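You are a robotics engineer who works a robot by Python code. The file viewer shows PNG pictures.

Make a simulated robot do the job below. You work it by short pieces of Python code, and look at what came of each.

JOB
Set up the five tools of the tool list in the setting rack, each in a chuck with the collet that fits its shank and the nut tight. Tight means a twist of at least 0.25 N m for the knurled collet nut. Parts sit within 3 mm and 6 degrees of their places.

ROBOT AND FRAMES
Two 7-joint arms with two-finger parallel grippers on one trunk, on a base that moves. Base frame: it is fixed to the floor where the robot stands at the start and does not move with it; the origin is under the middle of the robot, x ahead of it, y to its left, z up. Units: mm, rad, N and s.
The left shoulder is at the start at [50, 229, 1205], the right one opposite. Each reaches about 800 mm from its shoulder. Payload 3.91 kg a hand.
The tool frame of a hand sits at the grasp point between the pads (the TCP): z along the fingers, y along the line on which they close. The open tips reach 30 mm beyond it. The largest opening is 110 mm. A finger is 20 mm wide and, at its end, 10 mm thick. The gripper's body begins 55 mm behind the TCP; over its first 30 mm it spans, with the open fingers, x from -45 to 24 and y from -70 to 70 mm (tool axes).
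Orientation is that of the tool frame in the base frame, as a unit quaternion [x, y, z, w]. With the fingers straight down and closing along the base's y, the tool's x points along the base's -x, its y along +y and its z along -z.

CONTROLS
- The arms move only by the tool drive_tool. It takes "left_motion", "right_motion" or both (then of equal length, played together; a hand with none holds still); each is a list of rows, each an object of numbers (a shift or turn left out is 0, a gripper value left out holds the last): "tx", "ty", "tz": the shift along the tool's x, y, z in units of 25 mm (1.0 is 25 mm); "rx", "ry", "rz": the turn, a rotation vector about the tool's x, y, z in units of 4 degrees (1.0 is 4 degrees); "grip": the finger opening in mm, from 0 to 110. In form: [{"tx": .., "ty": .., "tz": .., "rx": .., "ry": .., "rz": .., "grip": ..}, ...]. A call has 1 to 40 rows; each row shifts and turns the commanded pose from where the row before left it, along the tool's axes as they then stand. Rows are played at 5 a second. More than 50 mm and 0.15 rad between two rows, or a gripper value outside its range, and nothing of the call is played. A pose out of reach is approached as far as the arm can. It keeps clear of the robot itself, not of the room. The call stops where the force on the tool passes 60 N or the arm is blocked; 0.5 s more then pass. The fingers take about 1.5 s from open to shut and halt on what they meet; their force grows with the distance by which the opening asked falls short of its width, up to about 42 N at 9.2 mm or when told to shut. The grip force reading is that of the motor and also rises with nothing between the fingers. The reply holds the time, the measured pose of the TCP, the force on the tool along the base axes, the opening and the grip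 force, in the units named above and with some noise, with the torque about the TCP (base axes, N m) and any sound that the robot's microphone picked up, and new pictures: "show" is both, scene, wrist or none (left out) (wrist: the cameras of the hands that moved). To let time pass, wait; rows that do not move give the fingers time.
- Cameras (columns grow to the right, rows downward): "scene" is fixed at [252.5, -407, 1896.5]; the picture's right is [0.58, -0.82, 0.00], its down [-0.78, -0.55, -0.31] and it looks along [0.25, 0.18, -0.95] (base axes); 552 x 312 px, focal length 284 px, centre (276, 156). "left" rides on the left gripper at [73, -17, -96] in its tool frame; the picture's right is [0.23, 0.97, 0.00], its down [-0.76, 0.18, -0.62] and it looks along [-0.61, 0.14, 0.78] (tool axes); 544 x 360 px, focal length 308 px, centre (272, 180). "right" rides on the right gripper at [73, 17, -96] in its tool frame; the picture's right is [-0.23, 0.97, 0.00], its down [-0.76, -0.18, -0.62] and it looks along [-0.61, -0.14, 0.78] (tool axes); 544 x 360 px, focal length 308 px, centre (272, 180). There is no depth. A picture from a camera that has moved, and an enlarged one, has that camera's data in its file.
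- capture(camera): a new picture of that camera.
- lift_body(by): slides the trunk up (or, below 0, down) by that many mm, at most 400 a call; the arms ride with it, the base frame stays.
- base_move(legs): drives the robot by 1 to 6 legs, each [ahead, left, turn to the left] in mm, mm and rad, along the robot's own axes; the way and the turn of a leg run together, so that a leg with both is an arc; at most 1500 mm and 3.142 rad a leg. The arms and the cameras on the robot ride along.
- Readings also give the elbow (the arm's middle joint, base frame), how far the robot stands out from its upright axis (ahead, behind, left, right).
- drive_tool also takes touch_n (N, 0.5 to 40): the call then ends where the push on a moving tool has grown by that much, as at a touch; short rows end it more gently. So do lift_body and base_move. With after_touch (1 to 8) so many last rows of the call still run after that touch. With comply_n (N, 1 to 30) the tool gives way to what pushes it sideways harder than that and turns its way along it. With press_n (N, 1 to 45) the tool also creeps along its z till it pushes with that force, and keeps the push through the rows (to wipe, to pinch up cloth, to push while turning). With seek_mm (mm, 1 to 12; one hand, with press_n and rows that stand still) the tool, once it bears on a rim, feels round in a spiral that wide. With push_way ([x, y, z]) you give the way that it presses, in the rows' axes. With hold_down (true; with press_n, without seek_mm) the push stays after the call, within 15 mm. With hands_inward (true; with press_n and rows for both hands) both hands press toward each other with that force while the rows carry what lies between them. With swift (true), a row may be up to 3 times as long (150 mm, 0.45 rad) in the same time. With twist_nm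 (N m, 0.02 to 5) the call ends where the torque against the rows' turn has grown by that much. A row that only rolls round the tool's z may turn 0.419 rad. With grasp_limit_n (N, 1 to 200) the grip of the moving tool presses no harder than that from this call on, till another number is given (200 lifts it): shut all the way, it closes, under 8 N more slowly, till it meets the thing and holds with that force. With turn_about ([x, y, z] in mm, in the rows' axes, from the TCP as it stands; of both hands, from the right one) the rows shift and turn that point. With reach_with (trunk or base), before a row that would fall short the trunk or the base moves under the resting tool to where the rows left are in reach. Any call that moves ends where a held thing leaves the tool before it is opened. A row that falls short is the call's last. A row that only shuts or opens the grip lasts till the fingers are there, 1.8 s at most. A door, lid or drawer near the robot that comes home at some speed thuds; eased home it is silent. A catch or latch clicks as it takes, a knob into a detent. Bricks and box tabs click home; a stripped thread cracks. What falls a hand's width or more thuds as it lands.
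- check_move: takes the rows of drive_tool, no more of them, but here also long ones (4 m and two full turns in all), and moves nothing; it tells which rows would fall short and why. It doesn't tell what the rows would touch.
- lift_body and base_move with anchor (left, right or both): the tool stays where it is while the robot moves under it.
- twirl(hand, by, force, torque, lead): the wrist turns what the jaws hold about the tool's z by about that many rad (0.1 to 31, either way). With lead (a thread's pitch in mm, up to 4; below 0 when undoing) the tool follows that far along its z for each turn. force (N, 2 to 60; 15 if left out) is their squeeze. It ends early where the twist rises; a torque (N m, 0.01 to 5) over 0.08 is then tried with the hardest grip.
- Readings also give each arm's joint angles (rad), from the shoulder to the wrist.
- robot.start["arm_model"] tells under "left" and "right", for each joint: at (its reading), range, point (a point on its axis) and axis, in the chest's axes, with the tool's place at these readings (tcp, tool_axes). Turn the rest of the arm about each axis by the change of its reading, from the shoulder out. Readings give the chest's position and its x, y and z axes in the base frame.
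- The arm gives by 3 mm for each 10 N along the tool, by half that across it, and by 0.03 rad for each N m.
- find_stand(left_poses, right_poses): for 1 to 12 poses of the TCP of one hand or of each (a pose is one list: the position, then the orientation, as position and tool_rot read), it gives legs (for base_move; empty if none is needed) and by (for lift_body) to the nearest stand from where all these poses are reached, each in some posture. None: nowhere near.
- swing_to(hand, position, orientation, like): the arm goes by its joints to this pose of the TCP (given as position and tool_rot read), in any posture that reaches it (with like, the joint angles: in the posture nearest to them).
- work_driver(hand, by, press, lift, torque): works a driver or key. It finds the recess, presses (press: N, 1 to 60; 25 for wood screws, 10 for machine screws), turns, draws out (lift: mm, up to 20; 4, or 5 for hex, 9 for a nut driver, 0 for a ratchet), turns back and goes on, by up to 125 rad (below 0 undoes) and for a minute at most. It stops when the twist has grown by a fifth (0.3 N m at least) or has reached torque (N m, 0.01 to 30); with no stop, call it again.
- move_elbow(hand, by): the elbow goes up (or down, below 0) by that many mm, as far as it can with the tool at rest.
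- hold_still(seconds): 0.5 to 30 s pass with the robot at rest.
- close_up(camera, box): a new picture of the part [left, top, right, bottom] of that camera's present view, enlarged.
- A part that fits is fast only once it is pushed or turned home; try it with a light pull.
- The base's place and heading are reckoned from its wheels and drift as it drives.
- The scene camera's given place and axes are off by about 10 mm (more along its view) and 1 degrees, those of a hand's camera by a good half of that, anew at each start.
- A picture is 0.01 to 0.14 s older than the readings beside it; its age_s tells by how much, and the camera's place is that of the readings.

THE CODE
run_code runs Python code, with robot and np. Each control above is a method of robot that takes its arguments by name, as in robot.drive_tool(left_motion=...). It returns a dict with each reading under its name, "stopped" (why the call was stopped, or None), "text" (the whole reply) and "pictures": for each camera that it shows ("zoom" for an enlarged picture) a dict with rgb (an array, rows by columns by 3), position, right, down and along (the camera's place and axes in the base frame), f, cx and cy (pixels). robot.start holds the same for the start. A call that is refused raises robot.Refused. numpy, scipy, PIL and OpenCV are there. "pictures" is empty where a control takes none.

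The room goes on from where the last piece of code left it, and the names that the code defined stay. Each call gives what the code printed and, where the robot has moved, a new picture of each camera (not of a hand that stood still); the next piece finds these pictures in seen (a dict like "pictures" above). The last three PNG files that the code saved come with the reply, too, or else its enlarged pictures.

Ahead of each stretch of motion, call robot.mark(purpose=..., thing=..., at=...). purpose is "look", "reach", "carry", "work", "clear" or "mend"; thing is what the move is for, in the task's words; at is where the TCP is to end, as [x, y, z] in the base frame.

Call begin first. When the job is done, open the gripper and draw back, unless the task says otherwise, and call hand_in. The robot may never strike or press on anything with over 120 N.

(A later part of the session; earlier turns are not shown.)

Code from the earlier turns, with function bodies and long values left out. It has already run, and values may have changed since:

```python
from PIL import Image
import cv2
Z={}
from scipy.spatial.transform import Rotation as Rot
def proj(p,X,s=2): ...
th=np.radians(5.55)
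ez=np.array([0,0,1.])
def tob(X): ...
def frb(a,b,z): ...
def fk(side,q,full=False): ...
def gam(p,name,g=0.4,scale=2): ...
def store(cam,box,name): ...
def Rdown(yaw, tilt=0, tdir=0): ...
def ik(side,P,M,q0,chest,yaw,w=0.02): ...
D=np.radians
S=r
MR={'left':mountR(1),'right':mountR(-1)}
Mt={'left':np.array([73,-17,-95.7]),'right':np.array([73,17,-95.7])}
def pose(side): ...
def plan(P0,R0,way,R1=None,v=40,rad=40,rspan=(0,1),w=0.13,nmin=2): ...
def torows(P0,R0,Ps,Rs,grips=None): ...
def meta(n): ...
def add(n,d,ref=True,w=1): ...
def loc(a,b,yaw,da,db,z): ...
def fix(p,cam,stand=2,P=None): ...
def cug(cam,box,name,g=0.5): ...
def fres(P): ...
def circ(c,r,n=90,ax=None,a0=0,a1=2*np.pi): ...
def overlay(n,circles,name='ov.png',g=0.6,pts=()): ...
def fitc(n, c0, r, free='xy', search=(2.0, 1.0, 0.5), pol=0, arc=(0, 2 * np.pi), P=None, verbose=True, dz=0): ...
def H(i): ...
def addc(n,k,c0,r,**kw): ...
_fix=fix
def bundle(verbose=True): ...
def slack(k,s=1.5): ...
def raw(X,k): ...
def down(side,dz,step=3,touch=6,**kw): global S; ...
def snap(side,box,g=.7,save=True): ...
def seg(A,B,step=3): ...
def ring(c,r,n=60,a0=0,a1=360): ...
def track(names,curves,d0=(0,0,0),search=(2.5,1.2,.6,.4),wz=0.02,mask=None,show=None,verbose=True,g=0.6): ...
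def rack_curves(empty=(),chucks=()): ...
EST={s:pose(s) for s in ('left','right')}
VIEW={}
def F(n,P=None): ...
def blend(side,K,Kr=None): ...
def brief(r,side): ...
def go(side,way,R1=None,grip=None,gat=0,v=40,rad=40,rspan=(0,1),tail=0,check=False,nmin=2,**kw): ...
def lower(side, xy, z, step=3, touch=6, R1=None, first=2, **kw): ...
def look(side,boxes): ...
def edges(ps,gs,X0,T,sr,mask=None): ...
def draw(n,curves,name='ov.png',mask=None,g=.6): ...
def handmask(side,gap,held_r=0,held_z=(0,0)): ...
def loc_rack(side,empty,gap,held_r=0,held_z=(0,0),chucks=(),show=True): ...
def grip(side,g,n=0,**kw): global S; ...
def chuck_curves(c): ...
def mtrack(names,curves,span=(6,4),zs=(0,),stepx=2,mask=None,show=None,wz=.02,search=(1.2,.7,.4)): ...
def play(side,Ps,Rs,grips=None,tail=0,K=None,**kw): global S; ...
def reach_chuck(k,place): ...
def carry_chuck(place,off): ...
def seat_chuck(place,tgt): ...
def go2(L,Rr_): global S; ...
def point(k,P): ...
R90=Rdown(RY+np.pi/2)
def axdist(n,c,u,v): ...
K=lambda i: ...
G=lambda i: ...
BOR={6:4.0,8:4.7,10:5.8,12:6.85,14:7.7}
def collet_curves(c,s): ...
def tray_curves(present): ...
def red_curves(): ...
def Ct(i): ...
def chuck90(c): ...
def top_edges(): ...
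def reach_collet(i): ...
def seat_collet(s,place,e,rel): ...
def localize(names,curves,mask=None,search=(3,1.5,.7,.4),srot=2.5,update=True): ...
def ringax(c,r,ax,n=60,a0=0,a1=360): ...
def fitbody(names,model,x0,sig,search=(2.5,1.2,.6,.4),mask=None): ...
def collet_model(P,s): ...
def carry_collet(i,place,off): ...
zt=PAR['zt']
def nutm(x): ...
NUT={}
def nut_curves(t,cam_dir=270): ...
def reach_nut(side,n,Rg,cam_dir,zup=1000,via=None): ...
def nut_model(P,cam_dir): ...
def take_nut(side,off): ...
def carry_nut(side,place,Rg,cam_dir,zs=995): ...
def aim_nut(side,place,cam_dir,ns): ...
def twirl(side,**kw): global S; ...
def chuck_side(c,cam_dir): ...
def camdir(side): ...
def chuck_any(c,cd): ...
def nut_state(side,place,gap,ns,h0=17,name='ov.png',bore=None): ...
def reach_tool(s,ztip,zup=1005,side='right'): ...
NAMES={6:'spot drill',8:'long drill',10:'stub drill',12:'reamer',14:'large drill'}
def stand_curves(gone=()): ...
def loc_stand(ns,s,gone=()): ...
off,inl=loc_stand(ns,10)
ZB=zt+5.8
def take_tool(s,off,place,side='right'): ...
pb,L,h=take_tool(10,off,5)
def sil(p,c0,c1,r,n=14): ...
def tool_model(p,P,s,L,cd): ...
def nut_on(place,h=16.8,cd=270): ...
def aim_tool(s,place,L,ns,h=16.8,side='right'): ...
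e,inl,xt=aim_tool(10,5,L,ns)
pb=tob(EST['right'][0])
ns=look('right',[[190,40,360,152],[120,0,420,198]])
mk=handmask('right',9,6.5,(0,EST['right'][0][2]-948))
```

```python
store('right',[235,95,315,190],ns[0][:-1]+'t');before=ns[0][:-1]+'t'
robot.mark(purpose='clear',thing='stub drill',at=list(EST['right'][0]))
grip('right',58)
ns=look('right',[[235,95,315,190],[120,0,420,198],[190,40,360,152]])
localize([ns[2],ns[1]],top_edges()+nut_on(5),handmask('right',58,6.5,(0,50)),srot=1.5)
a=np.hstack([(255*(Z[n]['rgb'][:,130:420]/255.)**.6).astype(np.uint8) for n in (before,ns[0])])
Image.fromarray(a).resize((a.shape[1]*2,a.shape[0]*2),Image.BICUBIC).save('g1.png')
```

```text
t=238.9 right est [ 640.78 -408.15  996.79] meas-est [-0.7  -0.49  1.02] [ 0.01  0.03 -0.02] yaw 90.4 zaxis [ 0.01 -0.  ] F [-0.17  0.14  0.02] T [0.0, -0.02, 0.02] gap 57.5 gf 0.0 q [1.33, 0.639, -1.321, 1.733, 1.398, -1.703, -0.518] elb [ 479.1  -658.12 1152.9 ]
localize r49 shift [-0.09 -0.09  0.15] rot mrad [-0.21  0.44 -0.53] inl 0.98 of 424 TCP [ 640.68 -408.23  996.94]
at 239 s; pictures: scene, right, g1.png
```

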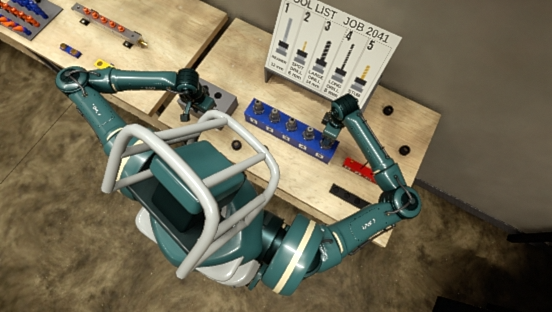

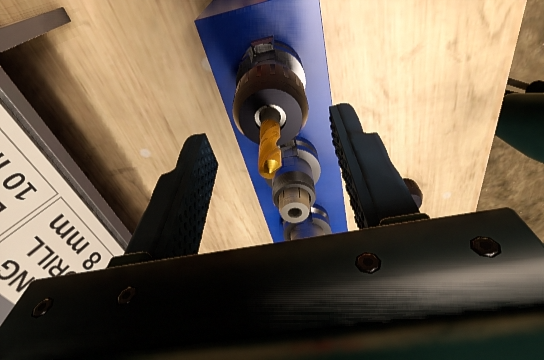

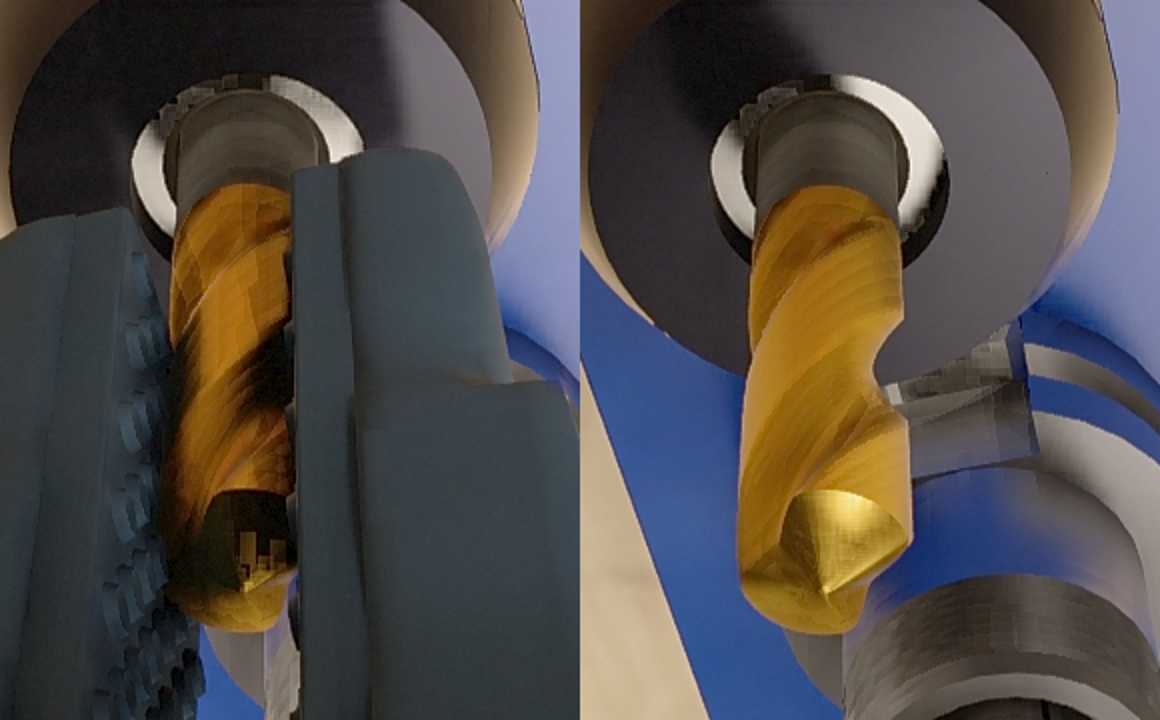

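```python
c=tob(Ct(5))
robot.mark(purpose='reach',thing='collet nut',at=list(Ct(5)+[0,0,26.5]))
go('right',[(c[0],c[1],c[2]+26.5)],R90,v=15,tail=1)
ns=look('right',[[170,30,390,176],[120,0,420,198]])
x=nut_state('right',5,58,ns)
def turn(side,place,ang,step=3,twist=0.4,lead=1.5):
    # clockwise seen from above, about the chuck's axis
    P,R=EST[side];n=int(np.ceil(abs(ang)/step));C_=Ct(place);Ps=[];Rs=[]
    for i in range(1,n+1):
        a=-np.radians(ang)*i/n;Q=Rot.from_rotvec([0,0,a]).as_matrix()
        Ps.append(C_+Q@(P-C_)+[0,0,lead*a/2/np.pi]);Rs.append(Q@R)
    Rm0=pose(side)[1]
    S_=play(side,Ps,Rs,twist_nm=twist)
    a=-np.degrees(Rot.from_matrix(pose(side)[1]@Rm0.T).as_rotvec()[2])
    T_=np.array(S_[side+'_ft_torque'])+np.cross(EST[side][0]-C_,S_[side+'_force'])/1000
    print('turned %.1f deg, twist about the axis %.2f'%(a,T_[2]));return a,T_[2]
P,R=EST['right'];tg=Ct(5)+[0,0,26.3]
robot.mark(purpose='work',thing='collet nut',at=list(tg))
play('right',[tg,tg],[R,R],[48,0],K=0,tail=3)
turn('right',5,100)
```

```text
t=240.1 right est [ 640.34 -408.45  958.  ] meas-est [-0.23 -0.3  -2.59] [0.01 0.01 0.31] yaw 90.7 zaxis [-0.  0.] F [-0.19 -0.89 -0.3 ] T [-0.02, -0.02, -0.03] gap 57.5 gf 0.1 q [1.26, 0.639, -1.356, 1.716, 1.33, -1.632, -0.543] elb [ 471.97 -656.02 1134.3 ]
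localize r50 shift [ 0.48 -0.03 -1.69] rot mrad [-0.18  0.38  2.52] inl 0.99 of 288 TCP [ 640.82 -408.48  956.31]
fit [ 0.07  0.12 16.67 -0.21 -0.2 ] sd [0.04 0.14 0.26 0.21 0.18] inl 0.95
TCP-chuck [ 0.44 -0.08 24.35]
t=241.3 right est [ 640.38 -408.39  958.26] meas-est [-0.85 -1.   -1.  ] [-0.07  0.12 -0.03] yaw 90.8 zaxis [-0.06 -0.02] F [ 0.17  0.58 -0.14] T [0.0, 0.03, 0.02] gap 40.0 gf 42.1 q [1.262, 0.637, -1.354, 1.716, 1.332, -1.634, -0.543] elb [ 471.97 -656.02 1134.3 ]
t=248.2 right est [ 640.54 -410.2   956.69] meas-est [0. 0. 0.] [0. 0. 0.] yaw 36.1 zaxis [-0.01  0.01] F [-0.06  0.41 -0.4 ] T [0.03, 0.0, -0.07] gap 40.0 gf 42.2 q [1.208, 0.628, -1.286, 1.719, 1.292, -1.674, 0.403] elb [ 473.93 -656.51 1125.9 ]
   >> stopped in row 20 (right hand): the torque grew by the amount asked; the commanded pose is now the measured one
turned 54.7 deg, twist about the axis -0.07
at 248 s; pictures: scene, right, ov.png
```

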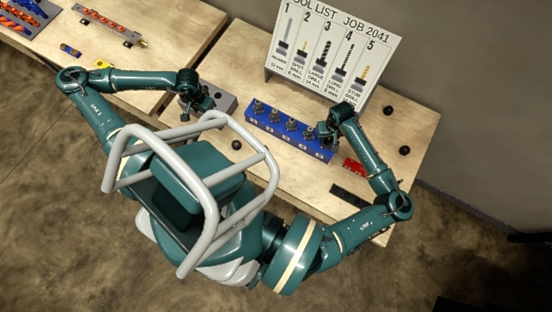

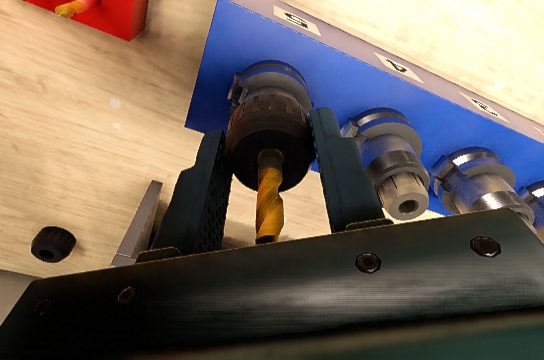

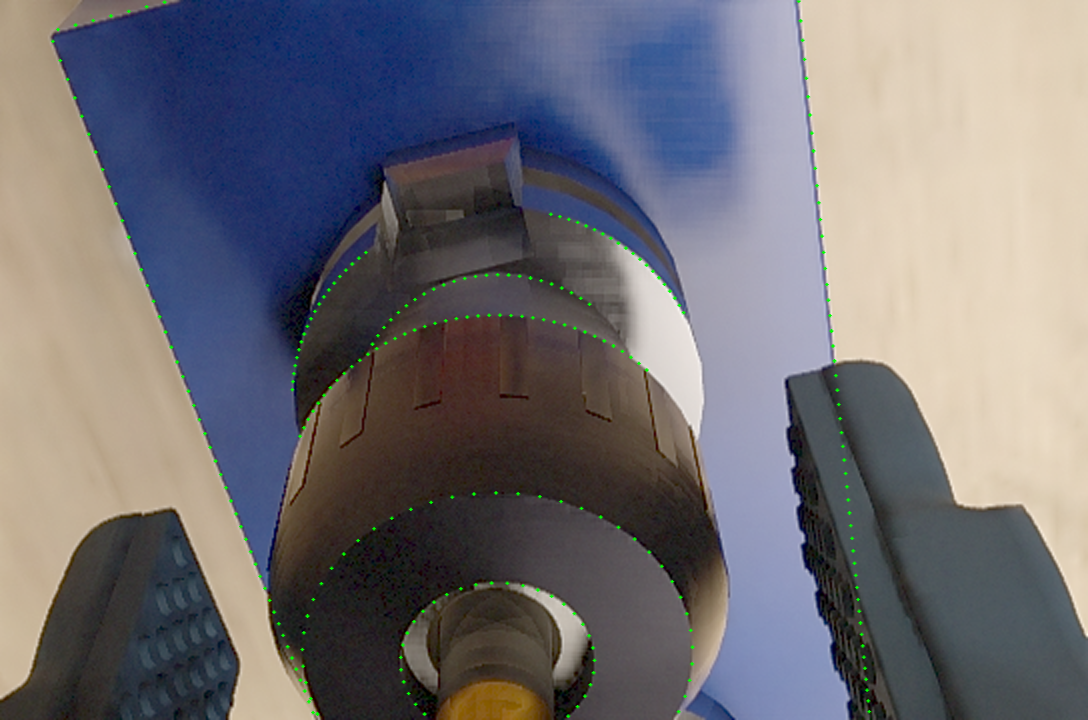

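```python
nsA=look('right',[[170,30,390,176]])
turn('right',5,3,step=1,twist=0.7)
r=robot.hold_still(seconds=0.5);print(r['right_ft_torque'],r['right_force'])
nsB=look('right',[[170,30,390,176]])
a=np.vstack([(255*(Z[n]['rgb'][40:220]/255.)**.5).astype(np.uint8) for n in (nsA[0],nsB[0])])
Image.fromarray(a).resize((a.shape[1]*2,a.shape[0]*2),Image.BICUBIC).save('g1.png')
```

```text
t=249.0 right est [ 640.4  -409.99  956.73] meas-est [-0.22  1.24  0.28] [ 0.07 -0.04  0.92] yaw 33.4 zaxis [0.01 0.02] F [-0.62 -1.25  0.7 ] T [0.02, -0.01, 0.45] gap 40.0 gf 41.9 q [1.206, 0.628, -1.285, 1.719, 1.29, -1.677, 0.436] elb [ 471.05 -654.12 1119.4 ]
turned 1.8 deg, twist about the axis 0.45
[0.01, 0.04, 0.28] [0.4, -0.2, -0.1]
at 250 s; pictures: scene, g1.png
```

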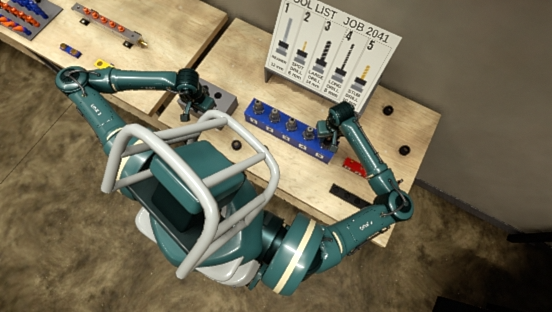

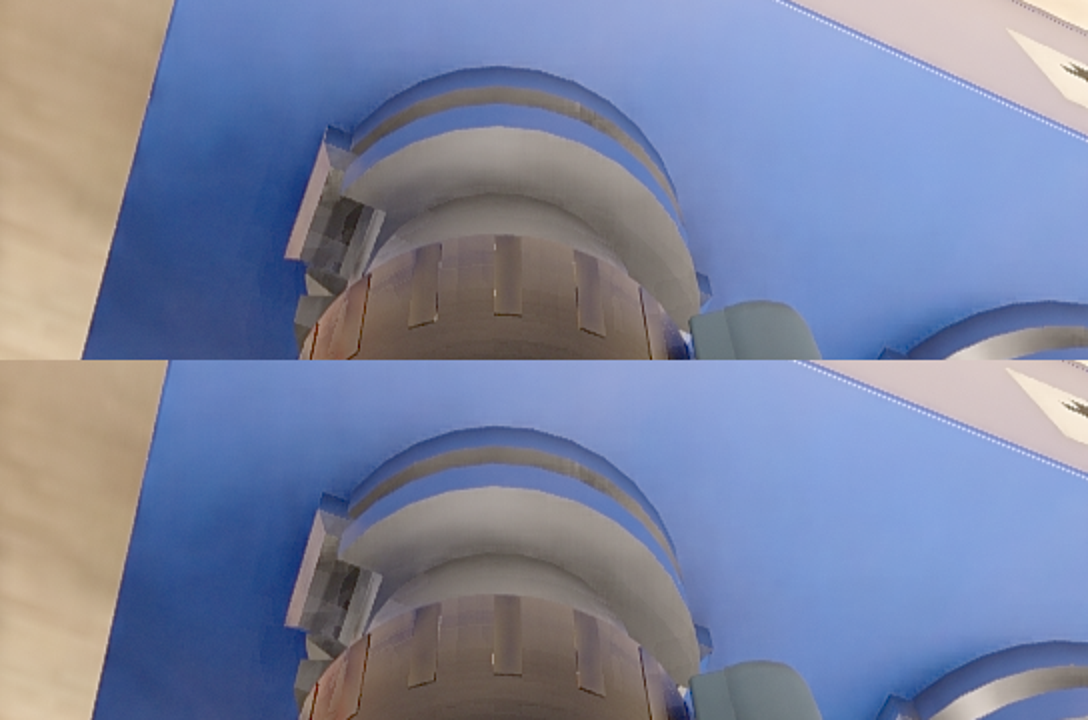

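```python
P,R=EST['right'];EST['right']=(frb(*tob(Ct(5))[:2],P[2]),R)
turn('right',5,18,step=3,twist=0.6)
r=robot.hold_still(seconds=0.5);print(r['right_ft_torque'],r['right_force'])
nsB=look('right',[[170,30,390,176]]);gam(Z[nsB[0]],'g1.png',.5)
```

```text
t=251.0 right est [ 640.36 -408.43  956.77] meas-est [-0.11 -0.23  0.64] [-0.    0.    0.84] yaw 15.6 zaxis [0.01 0.02] F [-0.31 -0.07  0.8 ] T [0.01, -0.01, 0.54] gap 40.0 gf 42.1 q [1.182, 0.621, -1.251, 1.719, 1.272, -1.696, 0.744] elb [ 468.63 -655.19 1114.9 ]
turned 17.5 deg, twist about the axis 0.54
[0.0, 0.0, 0.31] [1.1, -0.5, 1.0]
at 251 s; pictures: scene, right, g1.png
```

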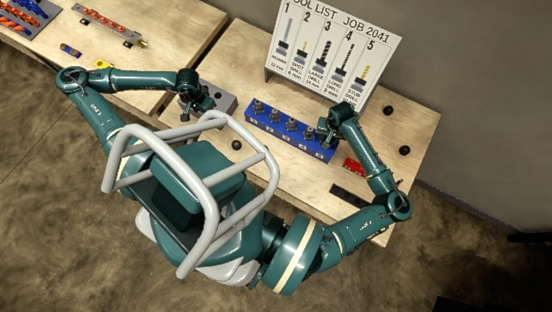

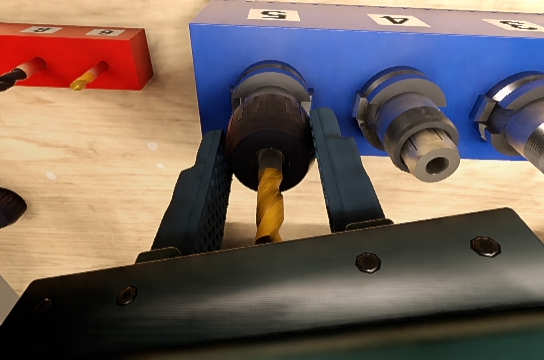

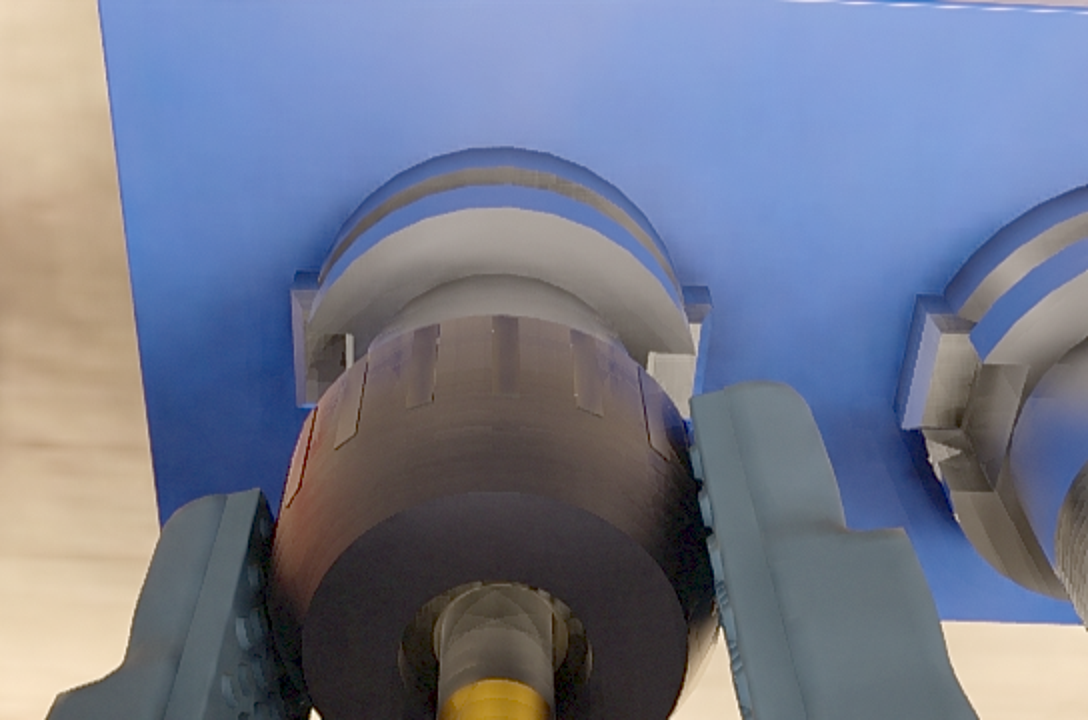

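```python
def boxpts(P,R,x,y,z): return np.array([P+R@np.array([a,b,c]) for a in x for b in y for c in z])
def hand_overlay(side,name,half=45):
    P,R=EST[side];p0=_fix(robot.capture(camera='scene')['pictures']['scene'],'scene');u,v=proj(p0,P+R@[20,0,-90],1)
    Z['stmp']=robot.close_up(camera='scene',box=[int(u-half),int(v-half*.62),int(u+half),int(v+half*.62)])['pictures']['zoom'];p=F('stmp')
    im=cv2.resize((255*(p['rgb']/255.)**.6).astype(np.uint8),None,fx=2,fy=2,interpolation=cv2.INTER_CUBIC)
    for X in boxpts(P,R,(-45,24),(-70,70),(-55,-85)): cv2.circle(im,tuple(int(a) for a in proj(p,X)),4,(255,0,0),-1)
    c=P+R@Mt[side];Rc=R@MR[side]
    for X in boxpts(c,Rc,(-21,21),(-21,21),(0,-25)): cv2.circle(im,tuple(int(a) for a in proj(p,X)),4,(0,255,0),-1)
    Image.fromarray(im).save(name)
hand_overlay('right','g1.png');hand_overlay('left','g2.png')
def tilt_pose(gp,yaw,t):
    R=Rdown(D(yaw),D(t),D(yaw));return gp-20*R[:,2],R
qr=np.array(S['right_joint angles'])
for nm,n,yaw,t,zs in (('n5','n5',-60,25,1205),('n5','n5',-50,22,1205),('n4','n4',3,45,1125),('n4','n4',3,45,1100),('n4','n4',3,42,1080),('n4','n4',3,40,1060)):
    P,R=tilt_pose(frb(*NUT[n][:2],zt+17),yaw,t);q,e=ik('right',P,R,qr,frb(174,-260,zs),th)
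    pts=fk('right',q,True)[2]+[174,-260,zs];print(nm,yaw,t,zs,q,'err %.1f'%e,'elbow',pts[3],'wrist',pts[5],np.linalg.norm(pts[5]-pts[1]))
```

```text
n5 -60 25 1205 [ 1.15  0.52 -1.33  0.62  0.9  -1.13  1.29] err 0.0 elbow [ 479.67 -627.47 1095.45] wrist [ 767.28 -623.26 1007.89] 593.3223307219885
n5 -50 22 1205 [ 1.14  0.57 -1.29  0.66  0.97 -1.1   1.07] err 0.0 elbow [ 472.21 -640.59 1095.66] wrist [ 761.09 -639.86 1012.28] 590.2233137906688
n4 3 45 1125 [ 1.22  0.37 -1.21  0.48  1.18 -0.6   0.05] err 0.0 elbow [ 503.93 -583.84 1029.16] wrist [ 797.86 -578.36  966.05] 602.1308678922048
n4 3 45 1100 [ 1.24  0.42 -1.21  0.58  1.14 -0.66  0.13] err 0.0 elbow [ 501.48 -598.18 1012.7 ] wrist [ 797.86 -578.36  966.05] 596.0196928551444
n4 3 42 1080 [ 1.29  0.4  -1.2   0.55  1.16 -0.75  0.09] err 0.0 elbow [ 507.37 -593.28 1006.73] wrist [ 805.82 -577.95  973.62] 598.1159906554395
n4 3 40 1060 [ 1.34  0.39 -1.2   0.52  1.18 -0.83  0.07] err 0.0 elbow [ 511.66 -589.7   999.55] wrist [ 811.34 -577.66  978.43] 599.5723421647061
at 251 s; pictures: g1.png, g2.png
```

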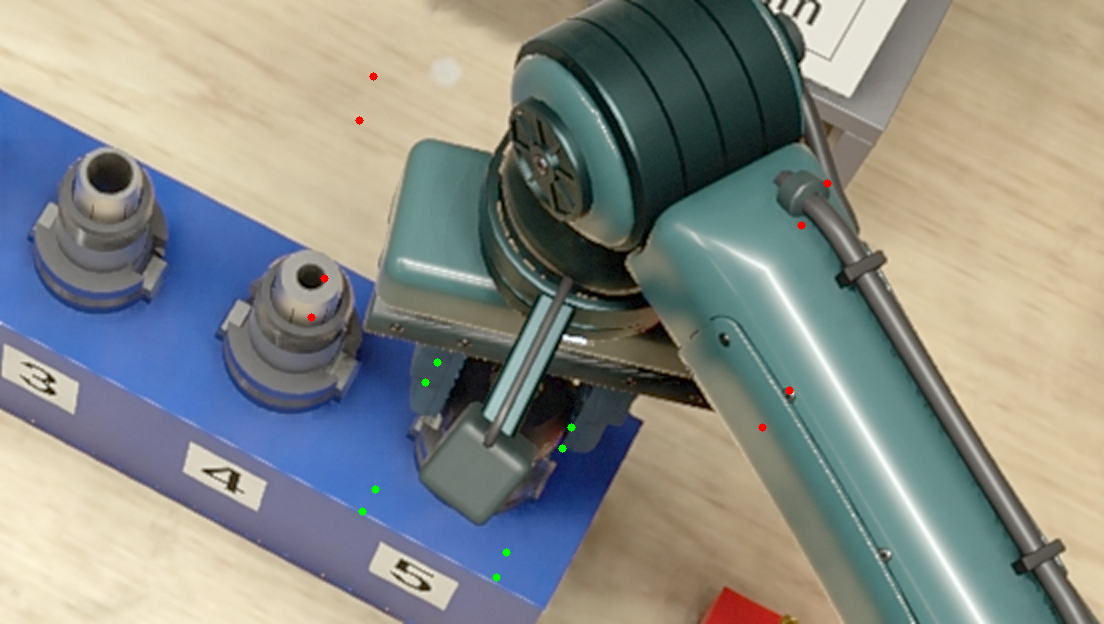

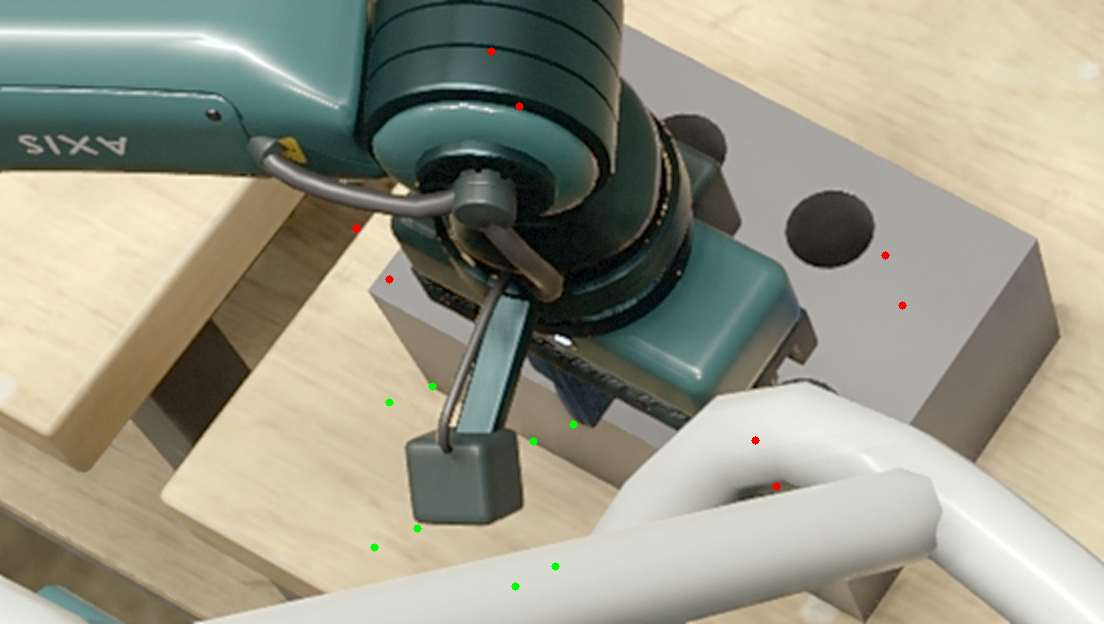

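```python
pb=tob(EST['right'][0])
robot.mark(purpose='clear',thing='collet nut',at=list(frb(pb[0],pb[1],1040)))
grip('right',62)
Pg,Rg=tilt_pose(frb(*NUT['n5'][:2],zt+21),-50,22);g=tob(Pg);print(g)
way=[(pb[0],pb[1],1050),(g[0]-25,g[1]+20,960),(g[0],g[1],880),tuple(g)]
go('right',way,Rg,rad=[25,50,30],rspan=(.2,.75),check=True)
robot.mark(purpose='reach',thing='collet nut',at=list(Pg))
go('right',way,Rg,grip=66,gat=.3,rad=[25,50,30],rspan=(.2,.75),v=36,tail=1)
ns=look('right',[[150,50,400,215]])
d,inl=mtrack(ns,nut_curves(frb(*NUT['n5']),camdir('right')),span=(4,4),show='grasp.png',wz=.1)
```

```text
t=252.0 right est [ 640.36 -408.43  956.77] meas-est [-0.7  -0.77 -0.27] [-0.03  0.01 -0.05] yaw 15.6 zaxis [0.01 0.02] F [0.35 0.25 0.08] T [0.02, -0.04, 0.0] gap 62.0 gf 0.0 q [1.182, 0.621, -1.251, 1.719, 1.271, -1.696, 0.757] elb [ 468.63 -655.19 1114.9 ]
[ 806.85 -694.39  840.12]
20 every row is in reach
t=256.5 right est [ 805.98 -695.29  840.7 ] meas-est [-0.71 -0.74  0.48] [ 0.01  0.12 -0.04] yaw -50.0 zaxis [ 13.72 -16.43] F [ 0.7  -0.07 -0.6 ] T [0.01, -0.03, 0.02] gap 66.1 gf 0.2 q [1.133, 0.574, -1.288, 0.661, 0.97, -1.103, 1.068] elb [ 470.9  -641.15 1102.1 ]
track [1.27 1.46 0.86] sd [0.06 0.08 0.08] inl 0.99 of 140
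at 256 s; pictures: scene, right, grasp.png
```

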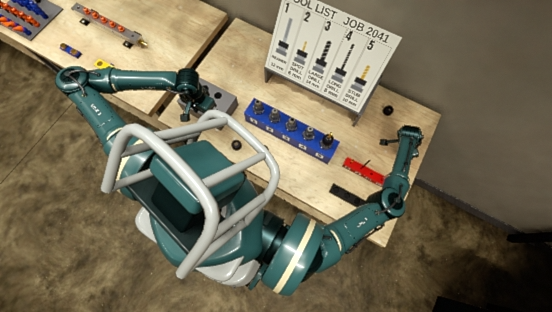

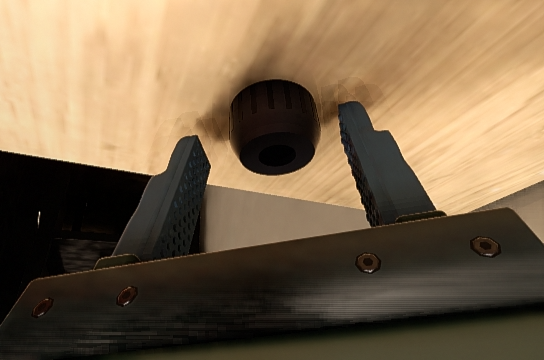

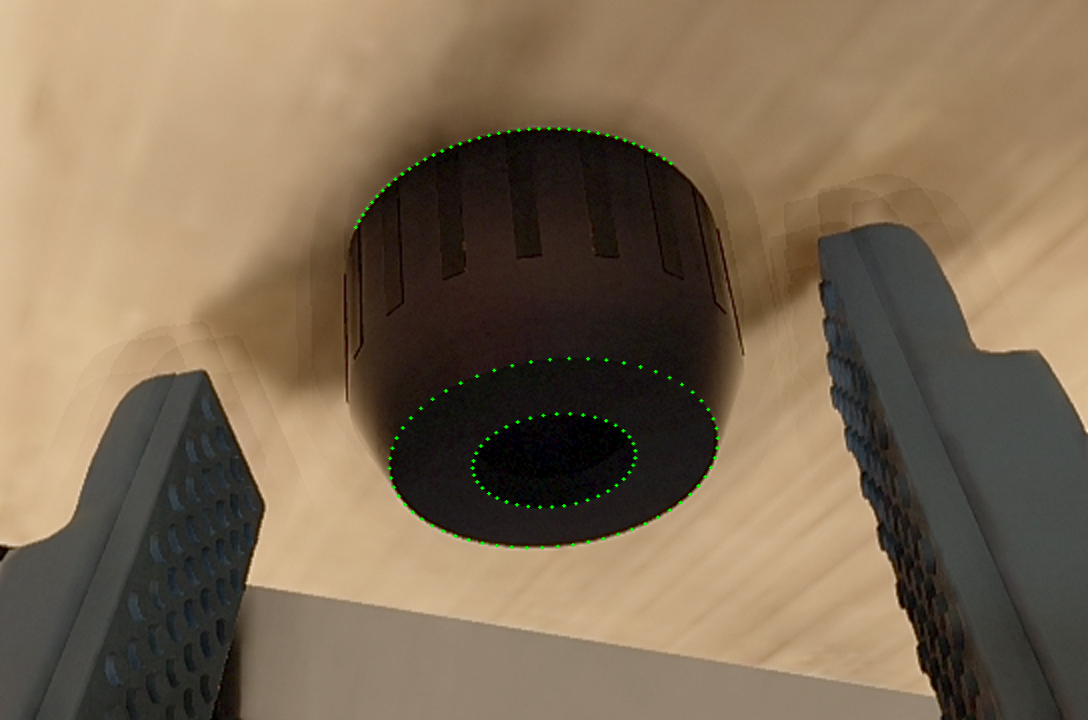

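```python
def take_tilt(t_top,hg=16.5,side='right'):
    P,R=EST[side];gp=t_top+[0,0,-25.8+hg];Pg=gp-20*R[:,2];print('move',tob(Pg-P))
    play(side,[Pg,Pg],[R,R],[50,0],K=0,tail=3)
    return R.T@(t_top-Pg),R.T@ez      # nut top and axis in the tool frame
relN,axN=take_tilt(frb(*NUT['n5'])+d)
def over(place,Rg,rel,hb): return tob(Ct(place)+[0,0,hb+25.8]-Rg@rel)
R4=Rdown(0,D(22),0);o=over(4,R4,relN,25);pb=tob(EST['right'][0]);print(o,R4@axN)
way=[(pb[0]-10,pb[1],930),(720,-540,1045),(o[0],o[1],1045),tuple(o)]
robot.mark(purpose='carry',thing='collet nut',at=list(frb(*over(4,R4,relN,-4.7))))
go('right',way,R4,rad=[50,60,22],rspan=(.15,.8),v=38,tail=1)
ns=look('right',[[170,0,390,146],[120,0,420,198],[0,0,240,158],[330,0,544,142]])
for n in ns[:2]: gam(Z[n],n+'.png',.5)
```

```text
move [ 2.17  2.35 -4.31]
t=257.7 right est [ 808.15 -692.94  836.4 ] meas-est [-0.61 -0.56 -0.99] [0.06 0.14 0.01] yaw -50.0 zaxis [ 13.69 -16.42] F [-0.27 -0.07  0.29] T [0.0, -0.01, -0.01] gap 41.2 gf 42.0 q [1.131, 0.552, -1.285, 0.627, 0.969, -1.091, 1.058] elb [ 474.89 -634.2  1096.6 ]
[ 632.09 -333.4   992.  ] [-0. -0.  1.]
t=261.8 right est [ 632.18 -333.69  991.38] meas-est [ 0.07 -0.24 -0.51] [ 0.02 -0.12 -0.11] yaw -0.1 zaxis [21.54 -0.02] F [-0.49  0.15 -0.8 ] T [0.03, 0.02, -0.04] gap 41.2 gf 41.2 q [1.271, 0.51, -1.375, 1.96, 0.962, -1.641, 1.372] elb [ 493.14 -623.22 1128.2 ]
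at 262 s; pictures: scene, right, r55_a.png, r55_b.png
```

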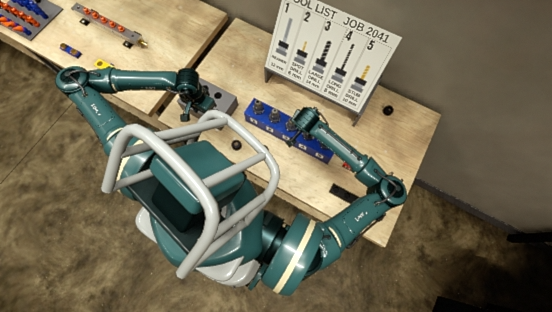

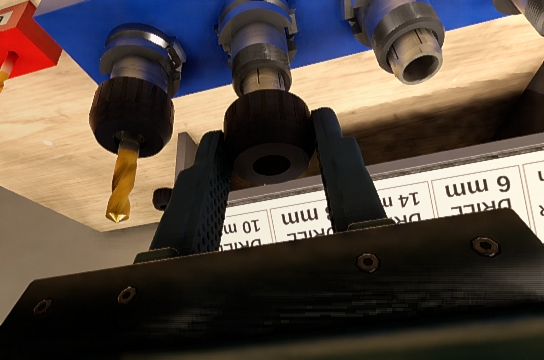

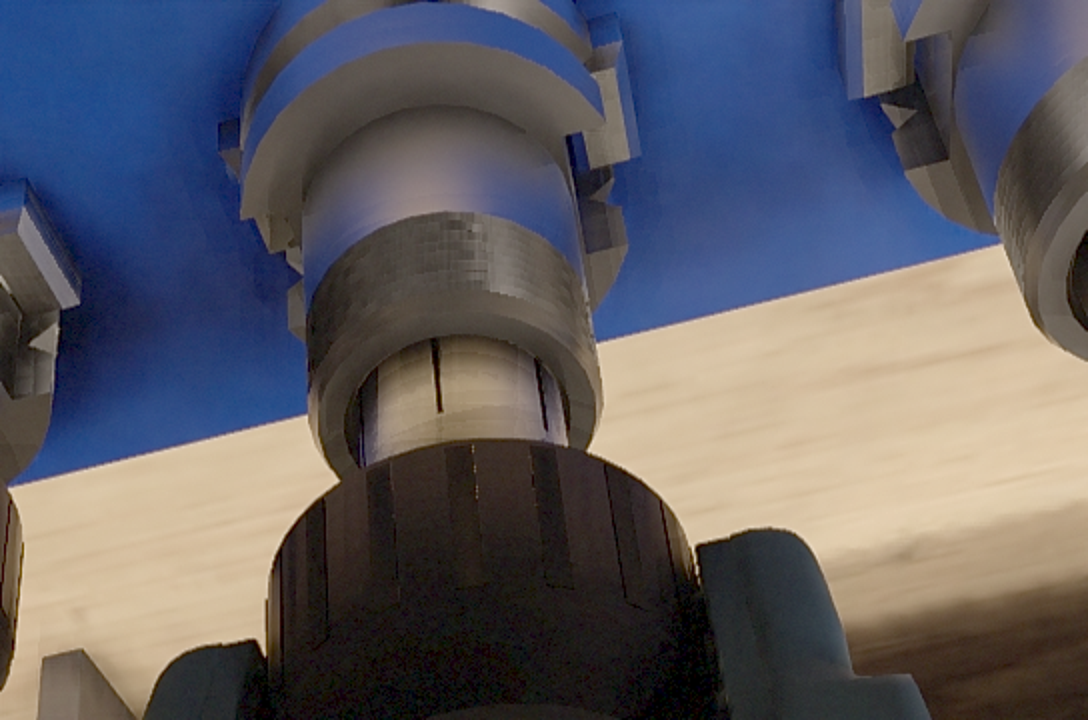

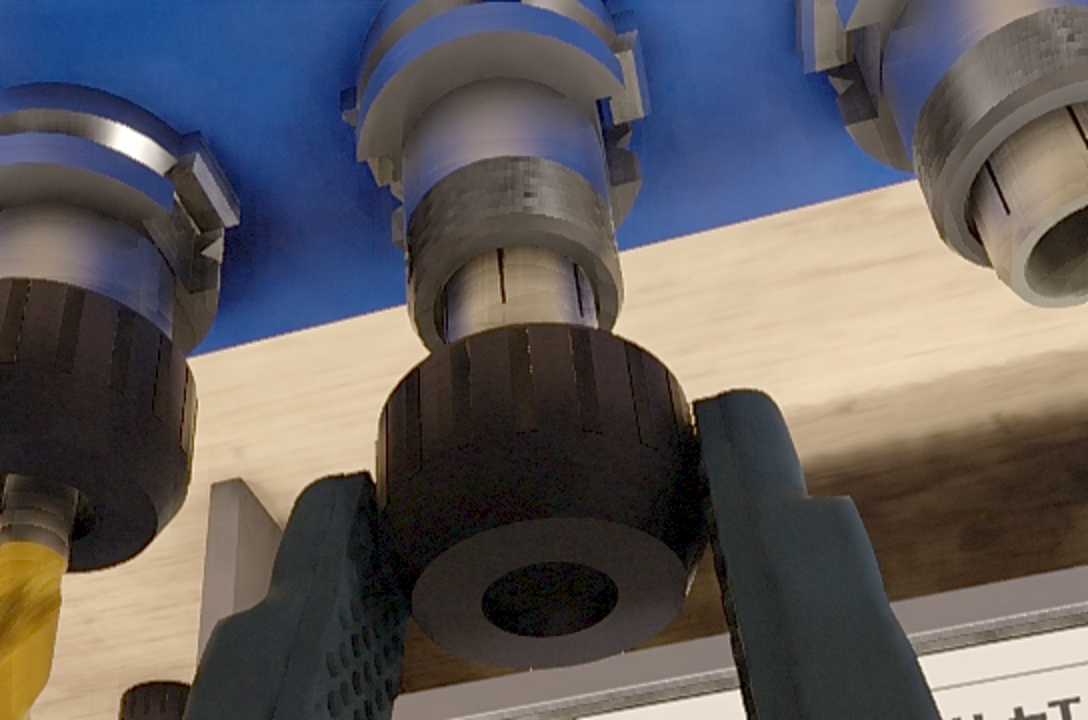

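```python
def cdir(p,c):
    v=tob(p['position']-c);return np.degrees(np.arctan2(v[1],v[0]))%360
def chuck_full(p,i,bare=True):
    c=Ct(i);cd=cdir(p,c);cs=chuck_any(c,cd)
    if bare: cs+=[ring(c,12.15,24,cd-70,cd+70)]+sil(p,c-[0,0,14],c-[0,0,2],16,8)
    return cs
def aim_nut_tilt(place,ns,rel,others,side='right'):
    p=F(ns[0]);P,R=EST[side];tn=P+R@rel
    def mk(p_,X):
        m=handmask(side,41)(p_,X);o=p_['position']
        for t in np.linspace(.3,.99,60):
            Q=o+t*(X-o);P_,R_=EST[side];tn_=P_+R_@rel
            m|=(np.hypot(*(Q-tn_)[:,:2].T)<22)&(Q[:,2]<tn_[2])&(Q[:,2]>tn_[2]-27)
        return m
    cs=chuck_full(p,place)+[top_edges()[0]]+others(p)
    inl=localize(ns,cs,mk,search=(2.5,1.2,.6,.4),srot=1.5)
    P,R=EST[side];p=F(ns[0]);d,inl1=track(ns[:2],chuck_full(p,place),mask=mk,search=(.8,.4),wz=10)
    m=nut_model(P,cdir(p,P+R@rel));x0=np.r_[tob(R@rel),0,0]
    store(side,[190,70,350,195],ns[0][:-1]+'n')
    x,inl2=fitbody([ns[0][:-1]+'n'],m,x0,[.7,.7,.7,1,1],search=(1.5,.8,.4));print('expected',x0)
    draw(ns[1],m(x)+cs,g=.5)
    cb=P+frb(*x[:3])-frb(np.radians(x[3]),np.radians(x[4]),0)*22
    e=tob(Ct(place)+d-cb);print('nut->chuck',e)
    return e,min(inl,inl2),x
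e,inl,xnut=aim_nut_tilt(4,ns,relN,lambda p:chuck_full(p,3)+collet_curves(Ct(3)+[0,0,13],14)+chuck_full(p,5,False))
```

```text
localize r55 shift [ 0.12  0.47 -0.52] rot mrad [ 0.22 -1.56 -1.09] inl 0.87 of 911 TCP [ 632.3  -333.22  990.86]
track [ 0.07 -0.2   0.  ] sd [0.02 0.03 0.02] inl 0.91 of 228
fit [ 7.69  0.03 -9.35 -0.52 -0.13] sd [0.14 0.04 0.11 0.17 0.23] inl 0.99
expected [ 7.51 -0.02 -9.22  0.    0.  ]
nut->chuck [ -0.55  -0.47 -49.55]
at 262 s; pictures: ov.png
```

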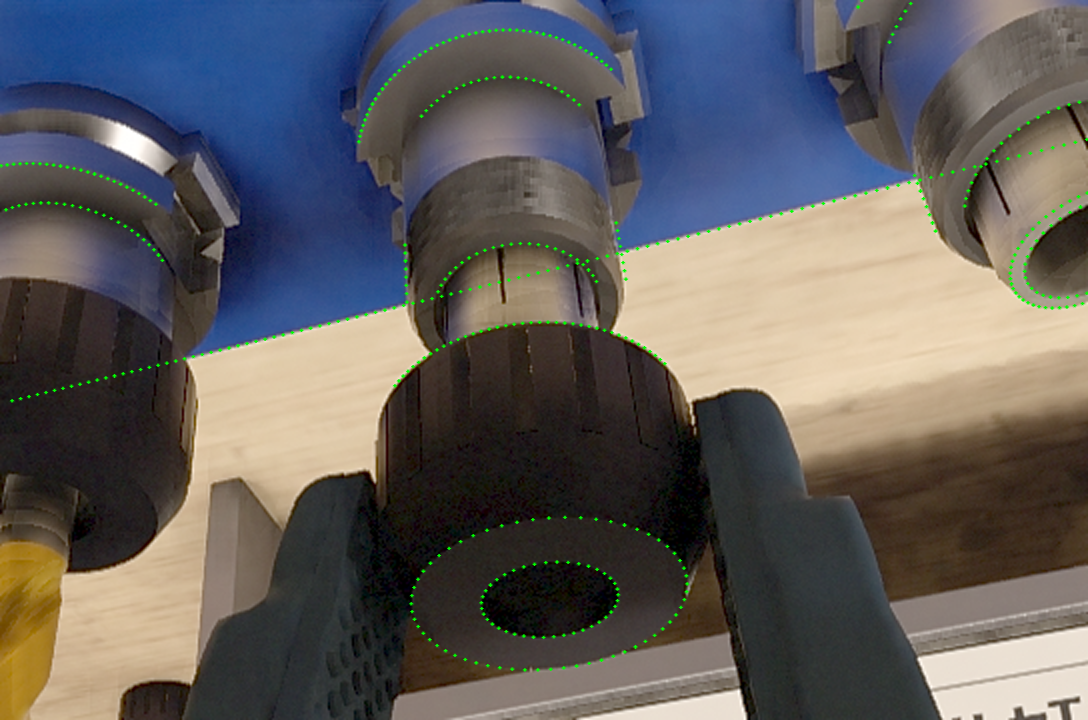

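```python
pb=tob(EST['right'][0]);zs=Ct(4)[2]+21-xnut[2]
lower('right',pb[:2]+e[:2],zs-4.5,step=3,touch=5)
ns=look('right',[[170,0,390,146],[120,0,420,198],[0,0,240,158],[330,0,544,142]])
p=F(ns[0]);cs=chuck_full(p,4,False)+[top_edges()[0]]+chuck_full(p,3)+chuck_full(p,5,False)
localize(ns,cs,handmask('right',41,22,(5,38)),srot=1.5)
print('nut top over chuck',EST['right'][0][2]+xnut[2]-Ct(4)[2]);gam(Z[ns[1]],'g1.png',.5)
```

```text
t=264.9 right est [ 633.33 -333.68  963.78] meas-est [0. 0. 0.] [0. 0. 0.] yaw -0.3 zaxis [21.7  -0.11] F [0.49 0.96 0.2 ] T [-0.07, 0.0, -0.03] gap 41.2 gf 41.5 q [1.22, 0.511, -1.407, 1.943, 0.899, -1.595, 1.372] elb [ 488.72 -623.19 1115.1 ]
   >> stopped in row 12 (right hand): the force on the tool changed by as much as was asked; the commanded pose now lies on the row's line, as far along as the tool got
localize r56 shift [ 0.74  0.03 -1.36] rot mrad [-0.13  0.14 -1.21] inl 0.87 of 675 TCP [ 632.49 -333.65  962.42]
nut top over chuck 21.1110280557823
at 265 s; pictures: scene, right, g1.png
```

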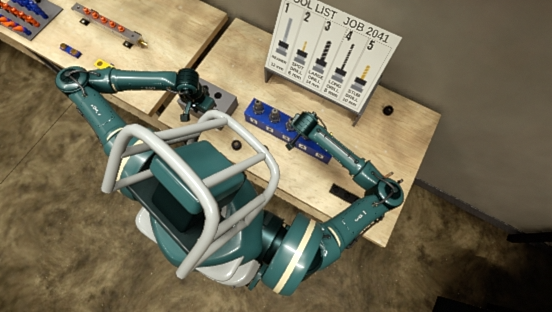

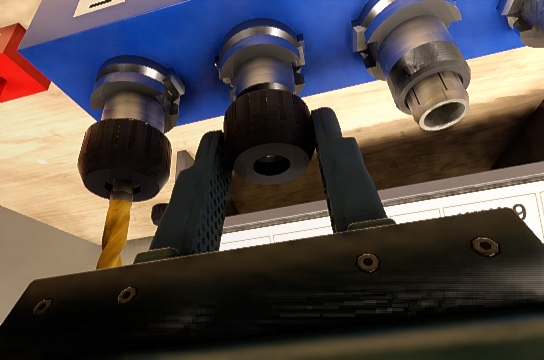

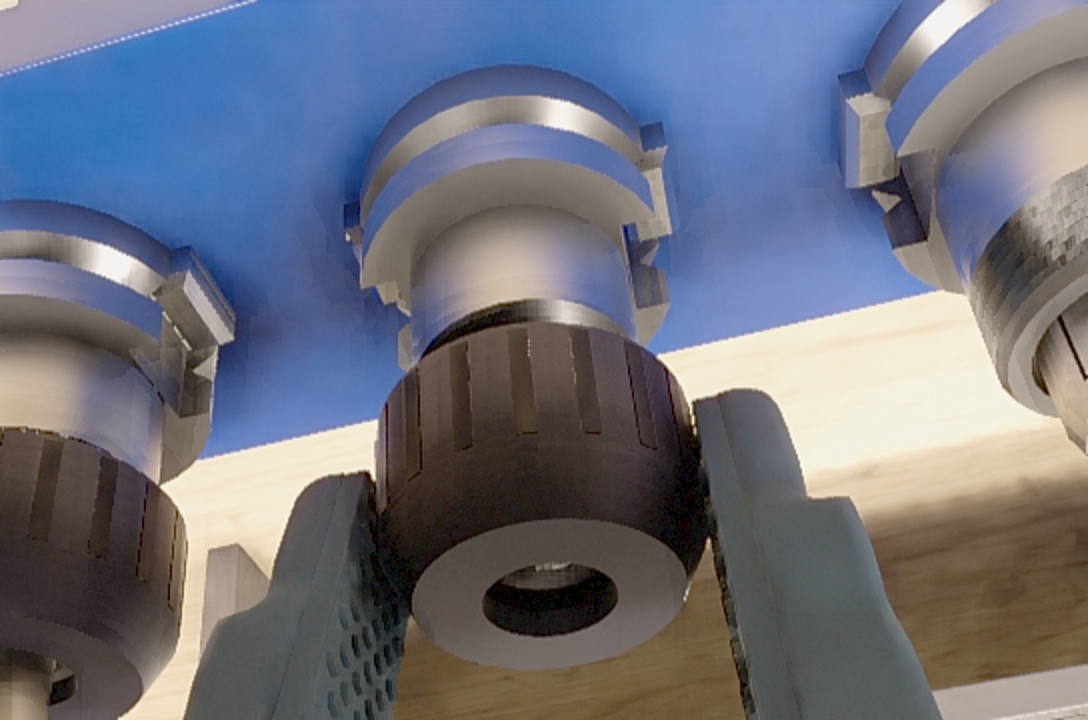

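```python
def upright(side,place,Rg,h=21):
    c=tob(Ct(place));robot.mark(purpose='reach',thing='collet nut',at=list(Ct(place)+[0,0,h+9.5]))
    P0,R0=EST[side];Ps,Rs,u=plan(P0,R0,[Ct(place)+[0,0,h+9.5]],Rg)
    play(side,[P0,P0]+Ps,[R0,R0]+Rs,[58,58]+[None]*len(Ps),tail=1,K=.4)
    ns=look(side,[[170,30,390,176],[120,0,420,198]])
    return nut_state(side,place,58,ns,h0=h)
def spin(side,place,x,by=20):
    P,R=EST[side];tg=Ct(place)+frb(x[0]*.5,x[1]*.5,x[2]+9.3)
    robot.mark(purpose='work',thing='collet nut',at=list(tg))
    if np.linalg.norm((tg-P)[:2])>.6 or abs((tg-P)[2])>2: play(side,[tg],[R],[48],K=0,tail=1)
    twirl(side,by=by,force=15,torque=0.06,lead=1.5)
    ns=look(side,[[170,30,390,176],[120,0,420,198]])
    return nut_state(side,place,61,ns,h0=17,name='g1.png')
x=upright('right',4,R90)
if abs(x[2]-21)<1 and np.abs(x[3:]).max()<1.5: x=spin('right',4,x)
```

```text
t=268.8 right est [ 639.16 -333.48  962.86] meas-est [-0.62 -0.1   0.61] [ 0.07  0.2  -0.03] yaw 90.6 zaxis [-0.05  0.02] F [-0.5   0.05 -0.1 ] T [0.02, 0.0, 0.04] gap 58.0 gf 0.1 q [1.377, 0.44, -1.487, 1.63, 1.401, -1.581, -0.4] elb [ 507.77 -603.94 1152.8 ]
localize r57 shift [-0.6   1.06 -0.71] rot mrad [ 0.7   1.88 -0.67] inl 0.96 of 258 TCP [ 638.56 -332.42  962.16]
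fit [ 0.03  0.23 21.07 -0.23 -0.25] sd [0.05 0.12 0.23 0.21 0.17] inl 0.96
TCP-chuck [-1.01  0.99 30.2 ]
t=269.5 right est [ 639.59 -333.29  962.32] meas-est [ 0.19 -0.12  0.57] [-0.23 -0.05  0.02] yaw 90.6 zaxis [-0.14  0.02] F [0.05 0.5  0.2 ] T [0.02, 0.03, -0.01] gap 48.6 gf 0.0 q [1.381, 0.436, -1.501, 1.625, 1.396, -1.573, -0.398] elb [ 509.34 -602.28 1155.5 ]
t=328.5 right est [ 640.54 -333.51  957.81] meas-est [0. 0. 0.] [0. 0. 0.] yaw -90.0 zaxis [-0.06  0.01] F [ 0.05 -0.07  0.04] T [-0.02, -0.01, -0.01] gap 63.6 gf 0.0 q [0.901, 0.253, -0.859, 1.623, 0.876, -2.011, 2.538] elb [ 469.78 -551.32 1032.3 ]
   >> fingers rolled: 15.708 / strokes: 6
    ['fingers rolled: 15.708'] ['stopped', 'text', 'clock', 'trunk travel left (down, up)', 'robot x, y, heading', 'stands out', 'chest position', 'chest axes', 'stops so far', 'fingers rolled', 'strokes', 'pictures']
localize r58 shift [-1.21 -0.27 -0.23] rot mrad [-0.02 -0.09 -0.16] inl 0.96 of 264 TCP [ 639.33 -333.78  957.58]
fit [-0.18 -0.3  17.05 -0.08  0.27] sd [0.05 0.13 0.25 0.22 0.17] inl 0.97
TCP-chuck [-0.24 -0.37 25.62]
at 329 s; pictures: scene, right, ov.png, g1.png
```

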